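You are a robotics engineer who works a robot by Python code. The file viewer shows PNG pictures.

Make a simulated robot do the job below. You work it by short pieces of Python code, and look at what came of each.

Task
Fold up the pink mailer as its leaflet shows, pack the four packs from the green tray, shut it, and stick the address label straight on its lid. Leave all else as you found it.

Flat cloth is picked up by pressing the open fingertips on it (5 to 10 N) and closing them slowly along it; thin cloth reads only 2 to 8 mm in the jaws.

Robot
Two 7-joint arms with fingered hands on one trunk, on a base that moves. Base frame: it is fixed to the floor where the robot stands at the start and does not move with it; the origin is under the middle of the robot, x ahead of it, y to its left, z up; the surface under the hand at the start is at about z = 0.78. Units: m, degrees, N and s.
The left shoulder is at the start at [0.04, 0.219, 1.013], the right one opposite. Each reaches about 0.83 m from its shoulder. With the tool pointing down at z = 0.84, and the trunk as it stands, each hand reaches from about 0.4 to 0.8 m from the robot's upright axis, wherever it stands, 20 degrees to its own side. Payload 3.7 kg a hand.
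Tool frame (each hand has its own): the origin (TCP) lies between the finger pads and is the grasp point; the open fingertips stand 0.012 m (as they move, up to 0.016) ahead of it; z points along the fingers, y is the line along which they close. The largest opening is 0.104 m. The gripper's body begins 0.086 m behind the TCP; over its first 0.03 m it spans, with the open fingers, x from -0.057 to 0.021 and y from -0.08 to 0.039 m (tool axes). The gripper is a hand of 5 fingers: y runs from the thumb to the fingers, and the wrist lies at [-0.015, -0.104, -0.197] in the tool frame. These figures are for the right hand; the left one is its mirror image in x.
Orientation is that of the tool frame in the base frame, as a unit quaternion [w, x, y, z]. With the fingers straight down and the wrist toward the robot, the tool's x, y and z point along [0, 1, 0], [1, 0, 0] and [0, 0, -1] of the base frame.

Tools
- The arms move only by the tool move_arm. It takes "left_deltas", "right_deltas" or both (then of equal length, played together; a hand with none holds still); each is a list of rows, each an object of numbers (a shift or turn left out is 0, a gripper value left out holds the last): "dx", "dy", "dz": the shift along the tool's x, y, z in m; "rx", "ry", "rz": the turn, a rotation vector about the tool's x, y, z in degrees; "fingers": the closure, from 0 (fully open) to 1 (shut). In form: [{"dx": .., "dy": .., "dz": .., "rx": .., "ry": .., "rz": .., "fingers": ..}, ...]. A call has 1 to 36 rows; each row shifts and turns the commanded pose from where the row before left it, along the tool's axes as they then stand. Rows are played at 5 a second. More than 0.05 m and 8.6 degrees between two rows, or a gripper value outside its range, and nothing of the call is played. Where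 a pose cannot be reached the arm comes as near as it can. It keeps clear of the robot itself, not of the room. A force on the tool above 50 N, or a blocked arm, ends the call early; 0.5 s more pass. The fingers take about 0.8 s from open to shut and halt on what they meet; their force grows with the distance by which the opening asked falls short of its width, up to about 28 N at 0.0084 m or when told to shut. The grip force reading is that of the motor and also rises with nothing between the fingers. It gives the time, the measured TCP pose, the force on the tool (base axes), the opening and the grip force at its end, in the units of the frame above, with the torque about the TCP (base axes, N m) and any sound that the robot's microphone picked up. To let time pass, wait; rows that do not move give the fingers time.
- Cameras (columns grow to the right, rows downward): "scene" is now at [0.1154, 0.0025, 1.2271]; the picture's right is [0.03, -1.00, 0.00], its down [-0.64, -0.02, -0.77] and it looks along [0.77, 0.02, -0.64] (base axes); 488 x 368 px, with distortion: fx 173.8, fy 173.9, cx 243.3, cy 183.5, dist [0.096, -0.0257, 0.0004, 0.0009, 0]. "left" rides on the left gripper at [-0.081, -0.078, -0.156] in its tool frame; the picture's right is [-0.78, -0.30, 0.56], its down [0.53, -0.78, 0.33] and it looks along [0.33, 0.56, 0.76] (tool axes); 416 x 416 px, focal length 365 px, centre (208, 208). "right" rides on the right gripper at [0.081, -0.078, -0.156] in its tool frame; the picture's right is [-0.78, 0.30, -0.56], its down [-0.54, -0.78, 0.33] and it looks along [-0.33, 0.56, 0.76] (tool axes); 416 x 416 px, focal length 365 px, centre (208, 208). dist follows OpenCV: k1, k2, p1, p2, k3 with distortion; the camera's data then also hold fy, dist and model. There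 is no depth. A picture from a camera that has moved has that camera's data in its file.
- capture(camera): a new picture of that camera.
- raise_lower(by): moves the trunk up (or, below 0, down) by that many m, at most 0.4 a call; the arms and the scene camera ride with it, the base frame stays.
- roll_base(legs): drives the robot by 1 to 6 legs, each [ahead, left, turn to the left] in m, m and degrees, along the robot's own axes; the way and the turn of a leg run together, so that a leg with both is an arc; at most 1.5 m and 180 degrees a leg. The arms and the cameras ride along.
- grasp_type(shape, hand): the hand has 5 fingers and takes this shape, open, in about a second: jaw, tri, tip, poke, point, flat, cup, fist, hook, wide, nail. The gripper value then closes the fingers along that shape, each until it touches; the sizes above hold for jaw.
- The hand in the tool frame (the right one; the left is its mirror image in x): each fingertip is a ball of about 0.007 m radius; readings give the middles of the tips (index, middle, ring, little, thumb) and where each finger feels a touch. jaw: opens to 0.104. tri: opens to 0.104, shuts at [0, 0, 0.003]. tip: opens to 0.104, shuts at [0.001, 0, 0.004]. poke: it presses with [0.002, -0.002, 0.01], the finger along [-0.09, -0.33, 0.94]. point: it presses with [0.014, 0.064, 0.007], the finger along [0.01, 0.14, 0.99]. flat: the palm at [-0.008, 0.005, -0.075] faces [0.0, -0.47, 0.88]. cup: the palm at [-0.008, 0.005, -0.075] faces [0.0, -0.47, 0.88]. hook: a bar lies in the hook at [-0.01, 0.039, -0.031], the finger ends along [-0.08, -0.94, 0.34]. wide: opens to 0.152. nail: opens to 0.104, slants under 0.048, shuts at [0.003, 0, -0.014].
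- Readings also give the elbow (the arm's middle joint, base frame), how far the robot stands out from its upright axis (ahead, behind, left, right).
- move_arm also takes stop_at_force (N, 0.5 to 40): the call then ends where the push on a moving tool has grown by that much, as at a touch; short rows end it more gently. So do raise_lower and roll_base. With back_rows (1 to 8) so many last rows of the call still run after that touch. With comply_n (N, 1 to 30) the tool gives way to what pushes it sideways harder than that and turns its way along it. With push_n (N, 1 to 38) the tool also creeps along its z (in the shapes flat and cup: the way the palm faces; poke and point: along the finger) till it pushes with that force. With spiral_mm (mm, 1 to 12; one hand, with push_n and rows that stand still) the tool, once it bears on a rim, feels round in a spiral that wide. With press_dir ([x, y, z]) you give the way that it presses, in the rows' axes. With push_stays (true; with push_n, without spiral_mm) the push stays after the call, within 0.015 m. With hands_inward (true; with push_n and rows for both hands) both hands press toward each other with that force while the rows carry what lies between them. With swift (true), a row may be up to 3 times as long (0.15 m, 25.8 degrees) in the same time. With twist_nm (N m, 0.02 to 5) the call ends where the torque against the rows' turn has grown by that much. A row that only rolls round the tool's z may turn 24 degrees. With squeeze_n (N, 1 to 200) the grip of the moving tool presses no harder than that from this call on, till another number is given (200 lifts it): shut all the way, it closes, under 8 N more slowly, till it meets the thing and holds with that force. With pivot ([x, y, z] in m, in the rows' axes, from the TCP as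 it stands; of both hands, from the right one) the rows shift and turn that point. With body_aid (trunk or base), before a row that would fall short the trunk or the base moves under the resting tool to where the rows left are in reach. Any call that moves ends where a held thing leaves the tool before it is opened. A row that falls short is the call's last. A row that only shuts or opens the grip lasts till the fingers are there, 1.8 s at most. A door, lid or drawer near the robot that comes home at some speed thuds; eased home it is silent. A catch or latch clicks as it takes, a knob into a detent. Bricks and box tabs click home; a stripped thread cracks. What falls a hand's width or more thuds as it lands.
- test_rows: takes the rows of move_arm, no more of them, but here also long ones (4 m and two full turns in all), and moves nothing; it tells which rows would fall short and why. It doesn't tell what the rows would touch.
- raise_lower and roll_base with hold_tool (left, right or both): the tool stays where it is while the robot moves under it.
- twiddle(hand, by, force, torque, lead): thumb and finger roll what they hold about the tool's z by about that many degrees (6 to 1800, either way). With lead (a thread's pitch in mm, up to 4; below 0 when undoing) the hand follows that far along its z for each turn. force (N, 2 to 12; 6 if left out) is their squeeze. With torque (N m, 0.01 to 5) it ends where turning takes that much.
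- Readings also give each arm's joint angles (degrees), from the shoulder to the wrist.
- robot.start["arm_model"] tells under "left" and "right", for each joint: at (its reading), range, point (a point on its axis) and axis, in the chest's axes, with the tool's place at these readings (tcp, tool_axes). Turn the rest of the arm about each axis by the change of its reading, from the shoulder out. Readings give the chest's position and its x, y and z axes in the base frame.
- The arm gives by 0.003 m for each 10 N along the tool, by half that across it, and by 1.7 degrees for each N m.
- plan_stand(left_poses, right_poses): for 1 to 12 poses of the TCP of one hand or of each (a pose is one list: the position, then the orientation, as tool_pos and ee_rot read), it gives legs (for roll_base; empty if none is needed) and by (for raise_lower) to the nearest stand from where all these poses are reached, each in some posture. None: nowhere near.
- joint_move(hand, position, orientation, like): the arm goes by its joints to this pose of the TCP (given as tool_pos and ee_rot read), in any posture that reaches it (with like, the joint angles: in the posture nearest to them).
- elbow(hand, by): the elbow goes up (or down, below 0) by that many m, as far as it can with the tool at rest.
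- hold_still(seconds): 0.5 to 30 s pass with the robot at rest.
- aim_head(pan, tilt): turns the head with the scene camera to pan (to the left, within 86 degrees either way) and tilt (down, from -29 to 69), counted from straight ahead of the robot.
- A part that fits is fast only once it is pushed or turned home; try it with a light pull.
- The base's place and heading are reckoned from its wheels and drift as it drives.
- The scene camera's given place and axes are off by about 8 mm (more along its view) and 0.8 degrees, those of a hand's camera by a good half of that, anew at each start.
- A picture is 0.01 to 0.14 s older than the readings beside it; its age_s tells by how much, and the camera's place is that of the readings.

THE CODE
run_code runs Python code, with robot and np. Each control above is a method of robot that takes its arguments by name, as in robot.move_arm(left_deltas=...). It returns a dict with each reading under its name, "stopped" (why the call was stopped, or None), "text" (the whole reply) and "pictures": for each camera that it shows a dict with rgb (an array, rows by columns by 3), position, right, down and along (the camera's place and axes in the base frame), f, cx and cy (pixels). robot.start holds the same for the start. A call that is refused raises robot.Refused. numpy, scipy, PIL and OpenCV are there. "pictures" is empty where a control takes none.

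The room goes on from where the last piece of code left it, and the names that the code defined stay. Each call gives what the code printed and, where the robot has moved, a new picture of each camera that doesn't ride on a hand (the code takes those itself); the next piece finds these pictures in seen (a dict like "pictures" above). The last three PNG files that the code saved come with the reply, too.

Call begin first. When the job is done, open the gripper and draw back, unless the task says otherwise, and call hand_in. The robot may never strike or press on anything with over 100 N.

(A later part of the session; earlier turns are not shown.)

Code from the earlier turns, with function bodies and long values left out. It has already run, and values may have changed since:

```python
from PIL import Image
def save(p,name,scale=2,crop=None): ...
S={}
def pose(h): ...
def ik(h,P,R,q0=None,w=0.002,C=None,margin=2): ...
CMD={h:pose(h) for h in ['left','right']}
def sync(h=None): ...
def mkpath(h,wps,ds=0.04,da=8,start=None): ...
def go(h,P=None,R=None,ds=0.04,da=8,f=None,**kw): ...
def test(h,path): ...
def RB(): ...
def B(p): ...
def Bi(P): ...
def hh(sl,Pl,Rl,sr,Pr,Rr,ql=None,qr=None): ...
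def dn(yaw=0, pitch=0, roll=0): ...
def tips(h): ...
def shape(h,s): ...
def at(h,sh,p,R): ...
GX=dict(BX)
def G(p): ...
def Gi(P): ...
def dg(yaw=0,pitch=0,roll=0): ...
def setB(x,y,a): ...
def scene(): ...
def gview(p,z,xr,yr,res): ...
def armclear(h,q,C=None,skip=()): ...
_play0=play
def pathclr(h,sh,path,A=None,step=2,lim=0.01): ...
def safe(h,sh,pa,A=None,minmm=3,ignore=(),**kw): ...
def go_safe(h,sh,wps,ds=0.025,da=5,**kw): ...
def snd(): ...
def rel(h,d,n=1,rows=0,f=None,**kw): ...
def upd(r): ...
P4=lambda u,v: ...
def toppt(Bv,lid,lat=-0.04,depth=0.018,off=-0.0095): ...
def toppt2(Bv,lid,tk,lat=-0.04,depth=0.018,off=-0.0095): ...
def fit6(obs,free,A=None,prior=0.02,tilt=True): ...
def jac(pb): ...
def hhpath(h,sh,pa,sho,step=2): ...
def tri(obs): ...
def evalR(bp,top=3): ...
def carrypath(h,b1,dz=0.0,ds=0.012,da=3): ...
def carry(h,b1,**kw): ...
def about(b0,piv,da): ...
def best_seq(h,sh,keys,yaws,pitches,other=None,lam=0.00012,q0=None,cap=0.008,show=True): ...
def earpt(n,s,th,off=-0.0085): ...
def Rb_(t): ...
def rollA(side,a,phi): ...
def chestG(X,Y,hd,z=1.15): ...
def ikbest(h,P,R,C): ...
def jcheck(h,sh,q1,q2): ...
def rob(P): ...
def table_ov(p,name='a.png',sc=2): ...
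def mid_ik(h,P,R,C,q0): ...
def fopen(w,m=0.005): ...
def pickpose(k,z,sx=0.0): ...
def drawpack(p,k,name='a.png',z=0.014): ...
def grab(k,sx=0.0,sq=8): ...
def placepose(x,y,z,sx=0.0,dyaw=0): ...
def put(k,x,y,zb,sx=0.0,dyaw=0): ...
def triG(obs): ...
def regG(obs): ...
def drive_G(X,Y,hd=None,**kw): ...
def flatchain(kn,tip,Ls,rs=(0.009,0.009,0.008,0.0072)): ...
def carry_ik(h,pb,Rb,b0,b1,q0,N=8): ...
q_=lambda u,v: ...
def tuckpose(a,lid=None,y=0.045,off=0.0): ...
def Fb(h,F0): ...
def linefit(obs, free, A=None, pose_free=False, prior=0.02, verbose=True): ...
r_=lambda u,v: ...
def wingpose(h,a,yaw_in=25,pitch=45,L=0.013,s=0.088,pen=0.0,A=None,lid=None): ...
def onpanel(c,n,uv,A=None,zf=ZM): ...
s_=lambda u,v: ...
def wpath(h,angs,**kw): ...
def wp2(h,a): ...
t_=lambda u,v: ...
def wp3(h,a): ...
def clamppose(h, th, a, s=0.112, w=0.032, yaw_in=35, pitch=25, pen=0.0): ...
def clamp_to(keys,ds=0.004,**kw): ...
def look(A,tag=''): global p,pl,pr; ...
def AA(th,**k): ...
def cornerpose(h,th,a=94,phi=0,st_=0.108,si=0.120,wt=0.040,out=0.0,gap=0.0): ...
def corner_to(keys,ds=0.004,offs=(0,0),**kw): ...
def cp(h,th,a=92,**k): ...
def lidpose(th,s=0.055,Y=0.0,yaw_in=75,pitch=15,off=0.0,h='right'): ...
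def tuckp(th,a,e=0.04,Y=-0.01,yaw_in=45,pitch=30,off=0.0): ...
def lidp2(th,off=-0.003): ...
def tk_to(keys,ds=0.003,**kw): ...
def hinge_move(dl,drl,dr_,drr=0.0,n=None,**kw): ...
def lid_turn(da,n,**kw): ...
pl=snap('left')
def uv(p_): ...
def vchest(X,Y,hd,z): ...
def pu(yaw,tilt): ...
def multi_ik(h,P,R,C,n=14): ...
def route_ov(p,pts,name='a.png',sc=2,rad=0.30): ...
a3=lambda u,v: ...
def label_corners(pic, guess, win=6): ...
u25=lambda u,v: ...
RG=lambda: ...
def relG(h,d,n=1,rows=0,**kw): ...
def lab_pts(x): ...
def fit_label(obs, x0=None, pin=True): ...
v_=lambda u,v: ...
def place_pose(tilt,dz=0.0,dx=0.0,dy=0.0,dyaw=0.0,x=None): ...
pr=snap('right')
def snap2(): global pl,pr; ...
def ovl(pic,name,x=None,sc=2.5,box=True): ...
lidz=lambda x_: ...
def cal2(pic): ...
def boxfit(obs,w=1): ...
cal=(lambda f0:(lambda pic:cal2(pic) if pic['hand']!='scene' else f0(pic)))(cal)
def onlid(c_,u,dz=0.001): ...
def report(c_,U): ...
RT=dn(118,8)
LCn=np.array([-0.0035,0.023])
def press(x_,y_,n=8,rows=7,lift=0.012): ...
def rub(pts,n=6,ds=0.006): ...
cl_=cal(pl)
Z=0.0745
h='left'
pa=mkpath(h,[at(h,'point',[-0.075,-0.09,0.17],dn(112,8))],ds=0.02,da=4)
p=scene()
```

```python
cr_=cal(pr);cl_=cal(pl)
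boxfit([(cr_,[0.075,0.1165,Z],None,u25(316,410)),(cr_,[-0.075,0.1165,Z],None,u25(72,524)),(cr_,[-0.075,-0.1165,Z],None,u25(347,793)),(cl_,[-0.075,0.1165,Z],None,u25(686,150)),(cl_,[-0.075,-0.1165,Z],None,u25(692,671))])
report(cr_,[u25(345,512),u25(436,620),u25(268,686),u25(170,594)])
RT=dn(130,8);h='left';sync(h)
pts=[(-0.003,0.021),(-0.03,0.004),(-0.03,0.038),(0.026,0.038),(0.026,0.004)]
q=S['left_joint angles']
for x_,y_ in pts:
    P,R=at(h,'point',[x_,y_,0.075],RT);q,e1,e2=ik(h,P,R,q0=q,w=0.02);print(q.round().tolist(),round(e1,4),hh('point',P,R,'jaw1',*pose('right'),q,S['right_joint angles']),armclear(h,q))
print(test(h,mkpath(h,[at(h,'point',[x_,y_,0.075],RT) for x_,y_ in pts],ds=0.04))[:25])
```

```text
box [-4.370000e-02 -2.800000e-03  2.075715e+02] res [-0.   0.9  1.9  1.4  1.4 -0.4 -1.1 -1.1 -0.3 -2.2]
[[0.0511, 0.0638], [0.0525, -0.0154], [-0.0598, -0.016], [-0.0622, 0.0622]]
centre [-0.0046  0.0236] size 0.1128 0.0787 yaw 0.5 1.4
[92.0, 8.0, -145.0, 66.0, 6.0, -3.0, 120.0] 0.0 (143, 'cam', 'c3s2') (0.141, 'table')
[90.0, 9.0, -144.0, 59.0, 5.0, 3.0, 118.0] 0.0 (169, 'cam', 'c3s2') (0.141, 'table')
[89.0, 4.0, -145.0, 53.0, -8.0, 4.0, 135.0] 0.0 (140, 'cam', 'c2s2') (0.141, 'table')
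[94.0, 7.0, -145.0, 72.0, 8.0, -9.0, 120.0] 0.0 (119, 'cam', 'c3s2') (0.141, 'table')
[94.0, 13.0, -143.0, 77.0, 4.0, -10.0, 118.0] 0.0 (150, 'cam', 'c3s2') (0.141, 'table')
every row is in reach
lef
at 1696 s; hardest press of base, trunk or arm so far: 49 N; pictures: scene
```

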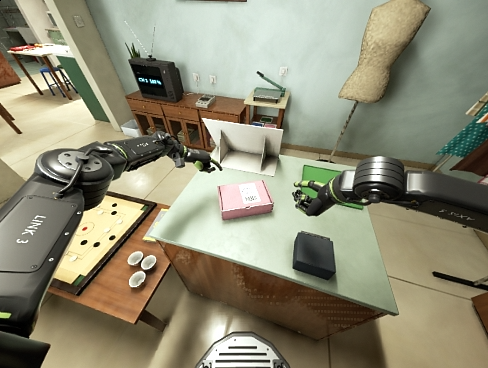

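```python
go_safe(h,'point',[at(h,'point',[-0.003,0.021,0.13],RT)],ds=0.02)
upd(robot.elbow(hand='left',by=-0.12));sync();print(S['left_joint angles'],Bi(tips(h))[0].round(4))
press(*pts[0],n=12,rows=9)
print(S['left_joint angles'])
snap2();ovl(pl,'l.png');p=scene();save(p,'o.png',10,(205,165,295,230))
```

```text
NOTE t=1701.3: left hand out of reach, approached as far as the arm can: row 1
[39.8, 2.3, -22.6, 73.5, -150.8, 65.9, 163.9] [-0.0047  0.0201  0.1317]
(-0.003, 0.021) None F [ 3.4 -5.4 13.8] [-0.005   0.023   0.0758] [True, False, False, False, False] []
[38.7, 1.4, -23.6, 66.6, -151.2, 60.8, 160.9]
at 1707 s; hardest press of base, trunk or arm so far: 49 N; pictures: scene, l.png, o.png
```

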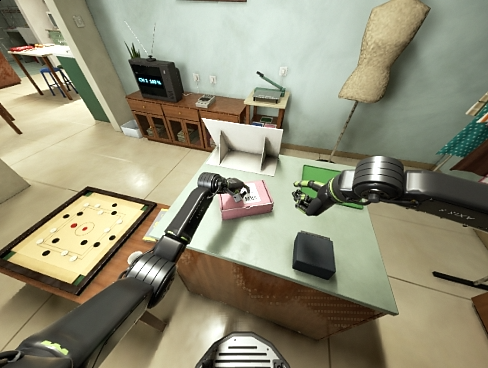

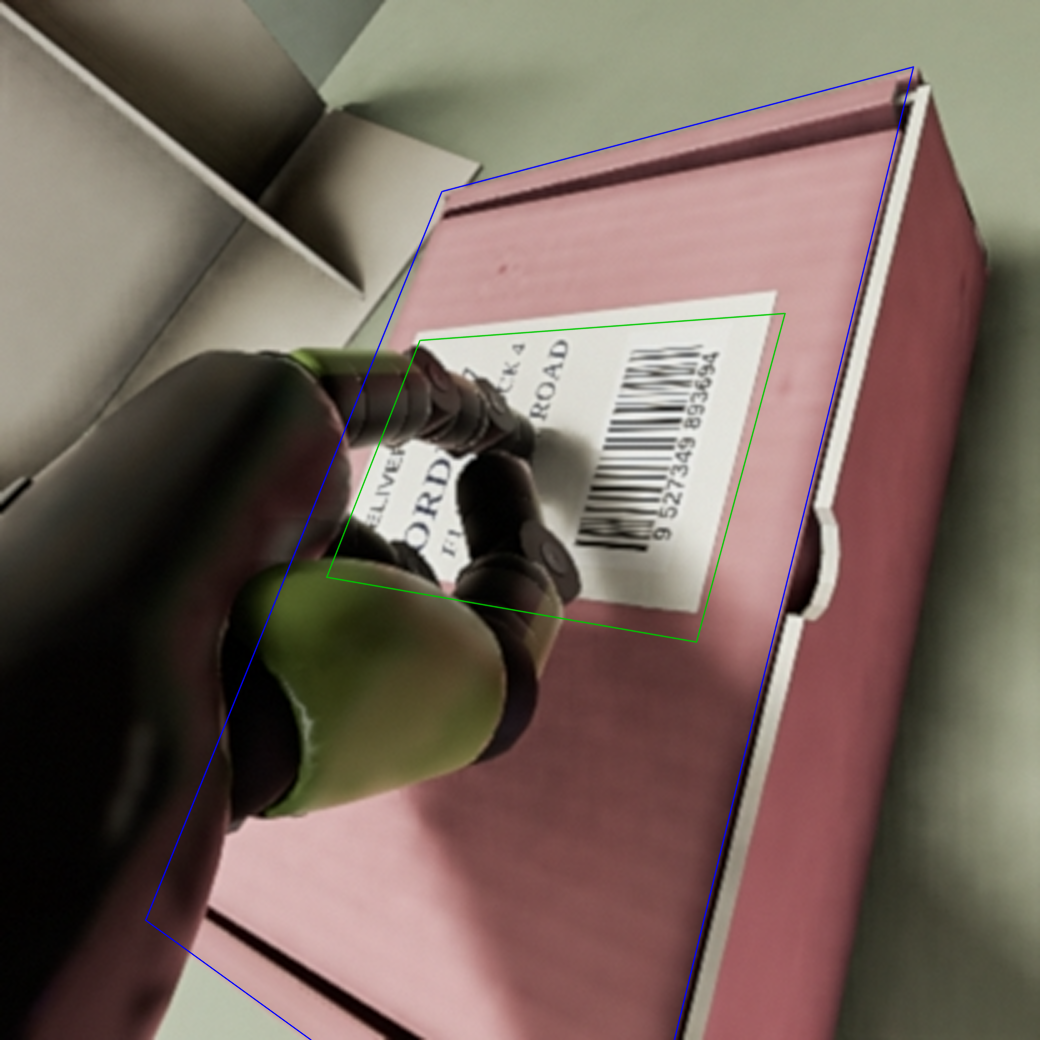

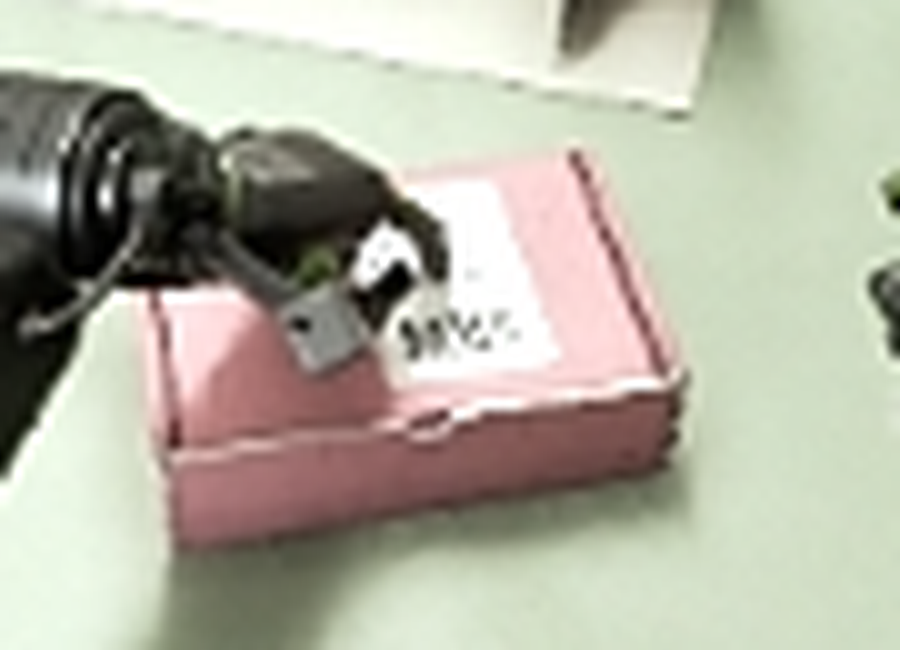

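```python
for x_,y_ in pts[1:]:
    press(x_,y_,n=10,rows=7)
    if Bi(tips(h))[0][2]<0.08 or S['stopped']: print('check');break
pa=mkpath(h,[at(h,'point',[0.02,0.0,0.15],RT),at(h,'point',[0.0,-0.07,0.17],RT)],ds=0.02);print(test(h,pa)[:25]);safe(h,'point',pa)
snap2();ovl(pl,'l.png');p=scene();save(p,'o.png',10,(205,165,295,230))
```

```text
(-0.03, 0.004) None F [ 4.1 -3.2  9.5] [-0.0308  0.003   0.078 ] [True, False, False, False, False] []
(-0.03, 0.038) None F [ 2.7 -2.9  9.7] [-0.0295  0.0387  0.0783] [True, False, False, False, False] []
(0.026, 0.038) None F [ 3.  -2.4  9.2] [0.0245 0.0401 0.0748] [True, False, False, False, False] []
(0.026, 0.004) None F [ 2.  -2.   8.5] [0.0263 0.0072 0.0748] [True, False, False, False, False] []
every row is in reach
lef
at 1728 s; hardest press of base, trunk or arm so far: 49 N; pictures: scene, l.png, o.png
```

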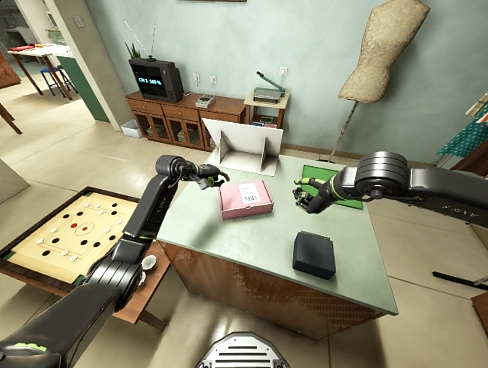

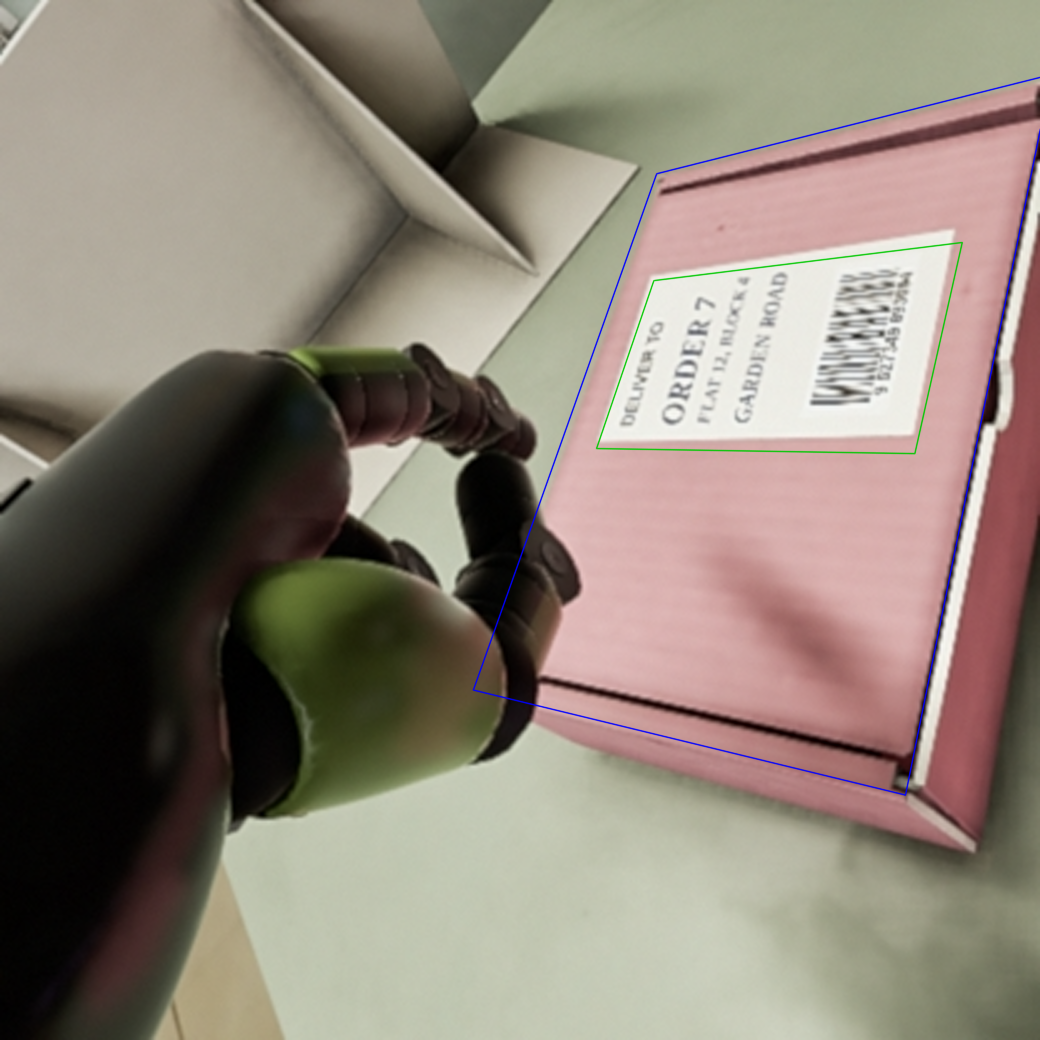

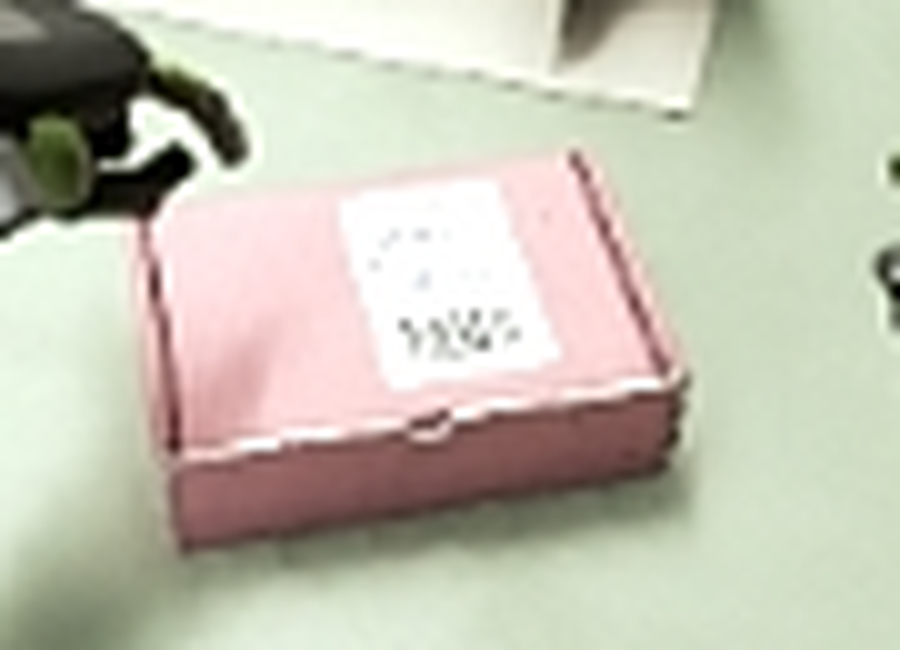

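```python
sync()
pa=mkpath('left',[(G([-0.20,0.16,0.30]),dg(-10,30))],ds=0.03,da=6);print(test('left',pa)[:120],pathclr('left','point',pa,lim=0.03))
try: safe('left','point',pa)
except Exception as e: print('left',e)
sync()
pa=mkpath('right',[(G([-0.17,-0.30,0.32]),CMD['right'][1])],ds=0.03,da=6);print(test('right',pa)[:25])
safe('right',('jaw0','jaw1',0.86),pa)
shape('left','jaw');shape('right','jaw')
upd(robot.move_arm(left_deltas=[{'fingers':0.0}]*3,right_deltas=[{'fingers':0.0}]*3))
upd(robot.hold_still(seconds=15));print(Gi(pose('left')[0]).round(3),Gi(pose('right')[0]).round(3),S['left_finger_gap'],S['right_finger_gap'],S.get('left_touch'),S.get('right_touch'),S['stands out'])
p=scene();save(p,'o.png',4,(140,100,420,330))
s0=dict(robot.start['pictures']['scene']);s0['hand']='scene'
g_now=gview(cal(p),0.0,(-0.36,0.45),(-0.62,0.38),0.002)
sv=(GX['o'].copy(),GX['a'])
Image.fromarray(np.asarray(g_now)).resize((1000,810)).save('a.png');save(s0,'b.png',2)
```

```text
every row is in reach
left fingertips at the last pose, as now bent (base frame): [[0.617, 0.271, 1.111], [0.554, 0.337, {}
every row is in reach
rig
[-0.201  0.159  0.299] [-0.169 -0.302  0.321] 0.0951 0.0981 None None [0.612, 0.286, 0.346, 0.599]
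at 1751 s; hardest press of base, trunk or arm so far: 49 N; pictures: scene, o.png, a.png, b.png
```

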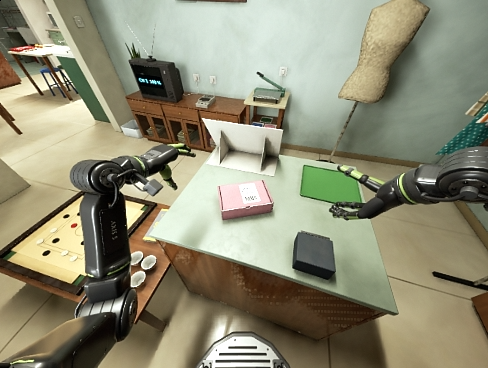

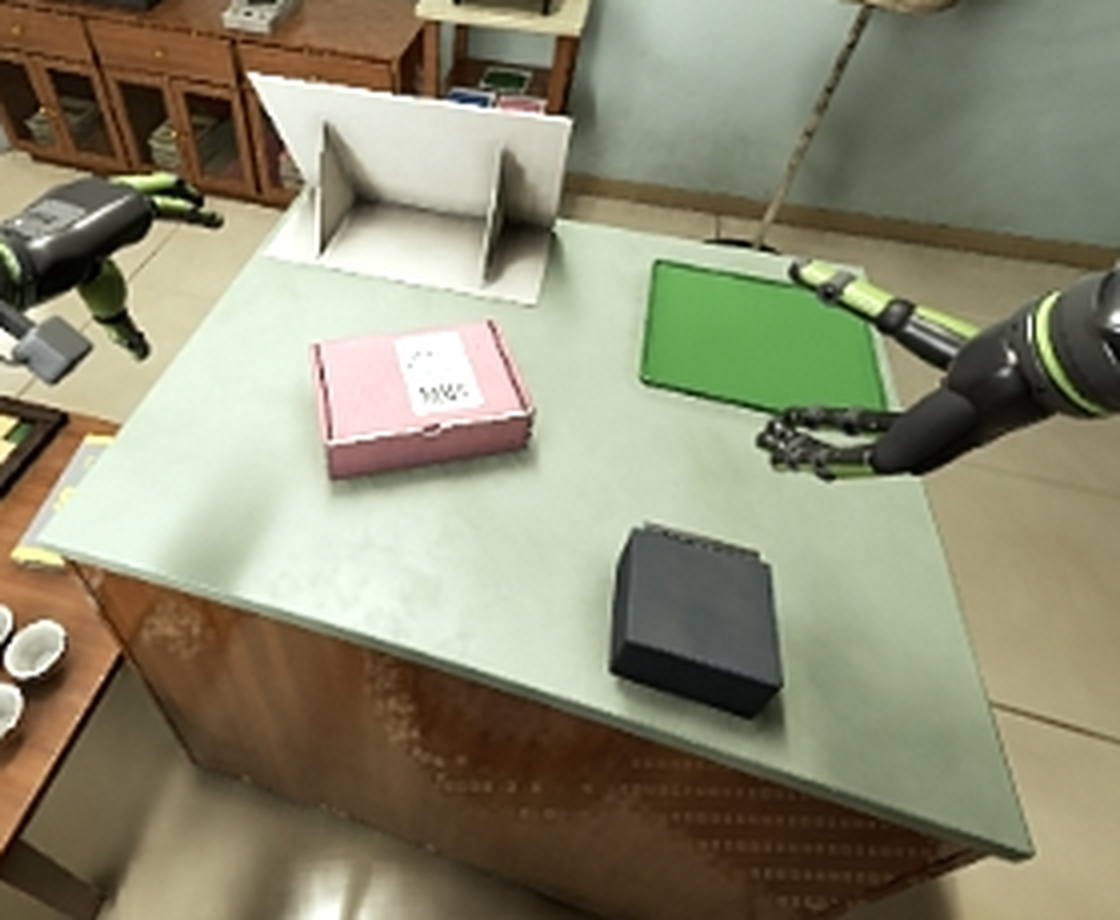

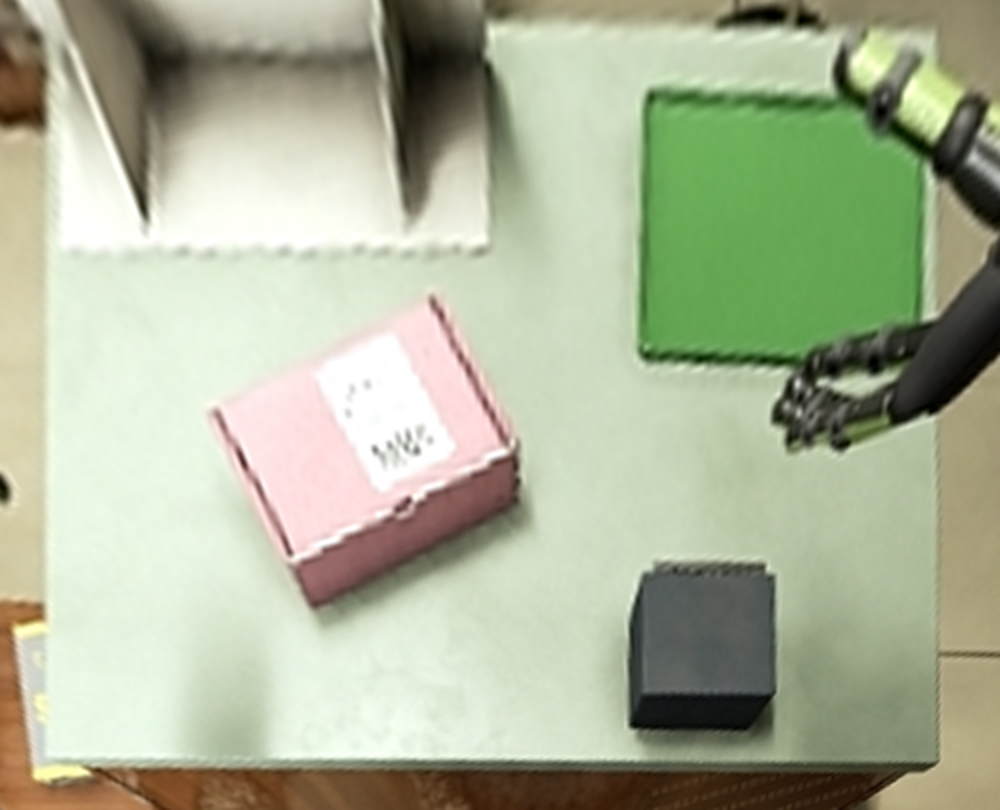

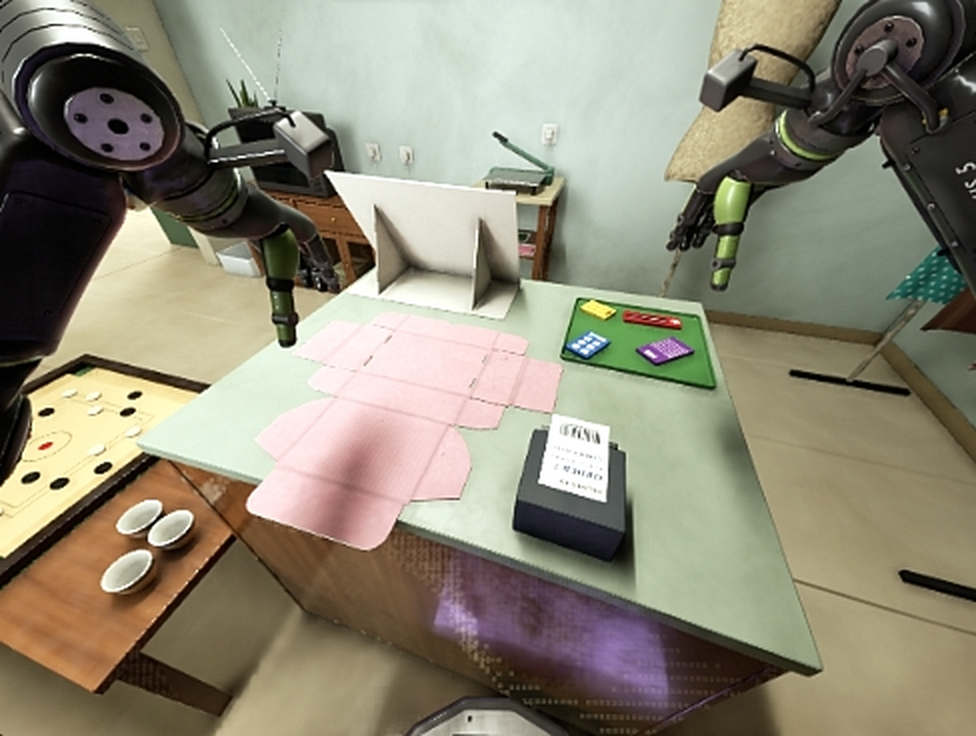

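Request:
hand_in()

```text
Handed in.
```

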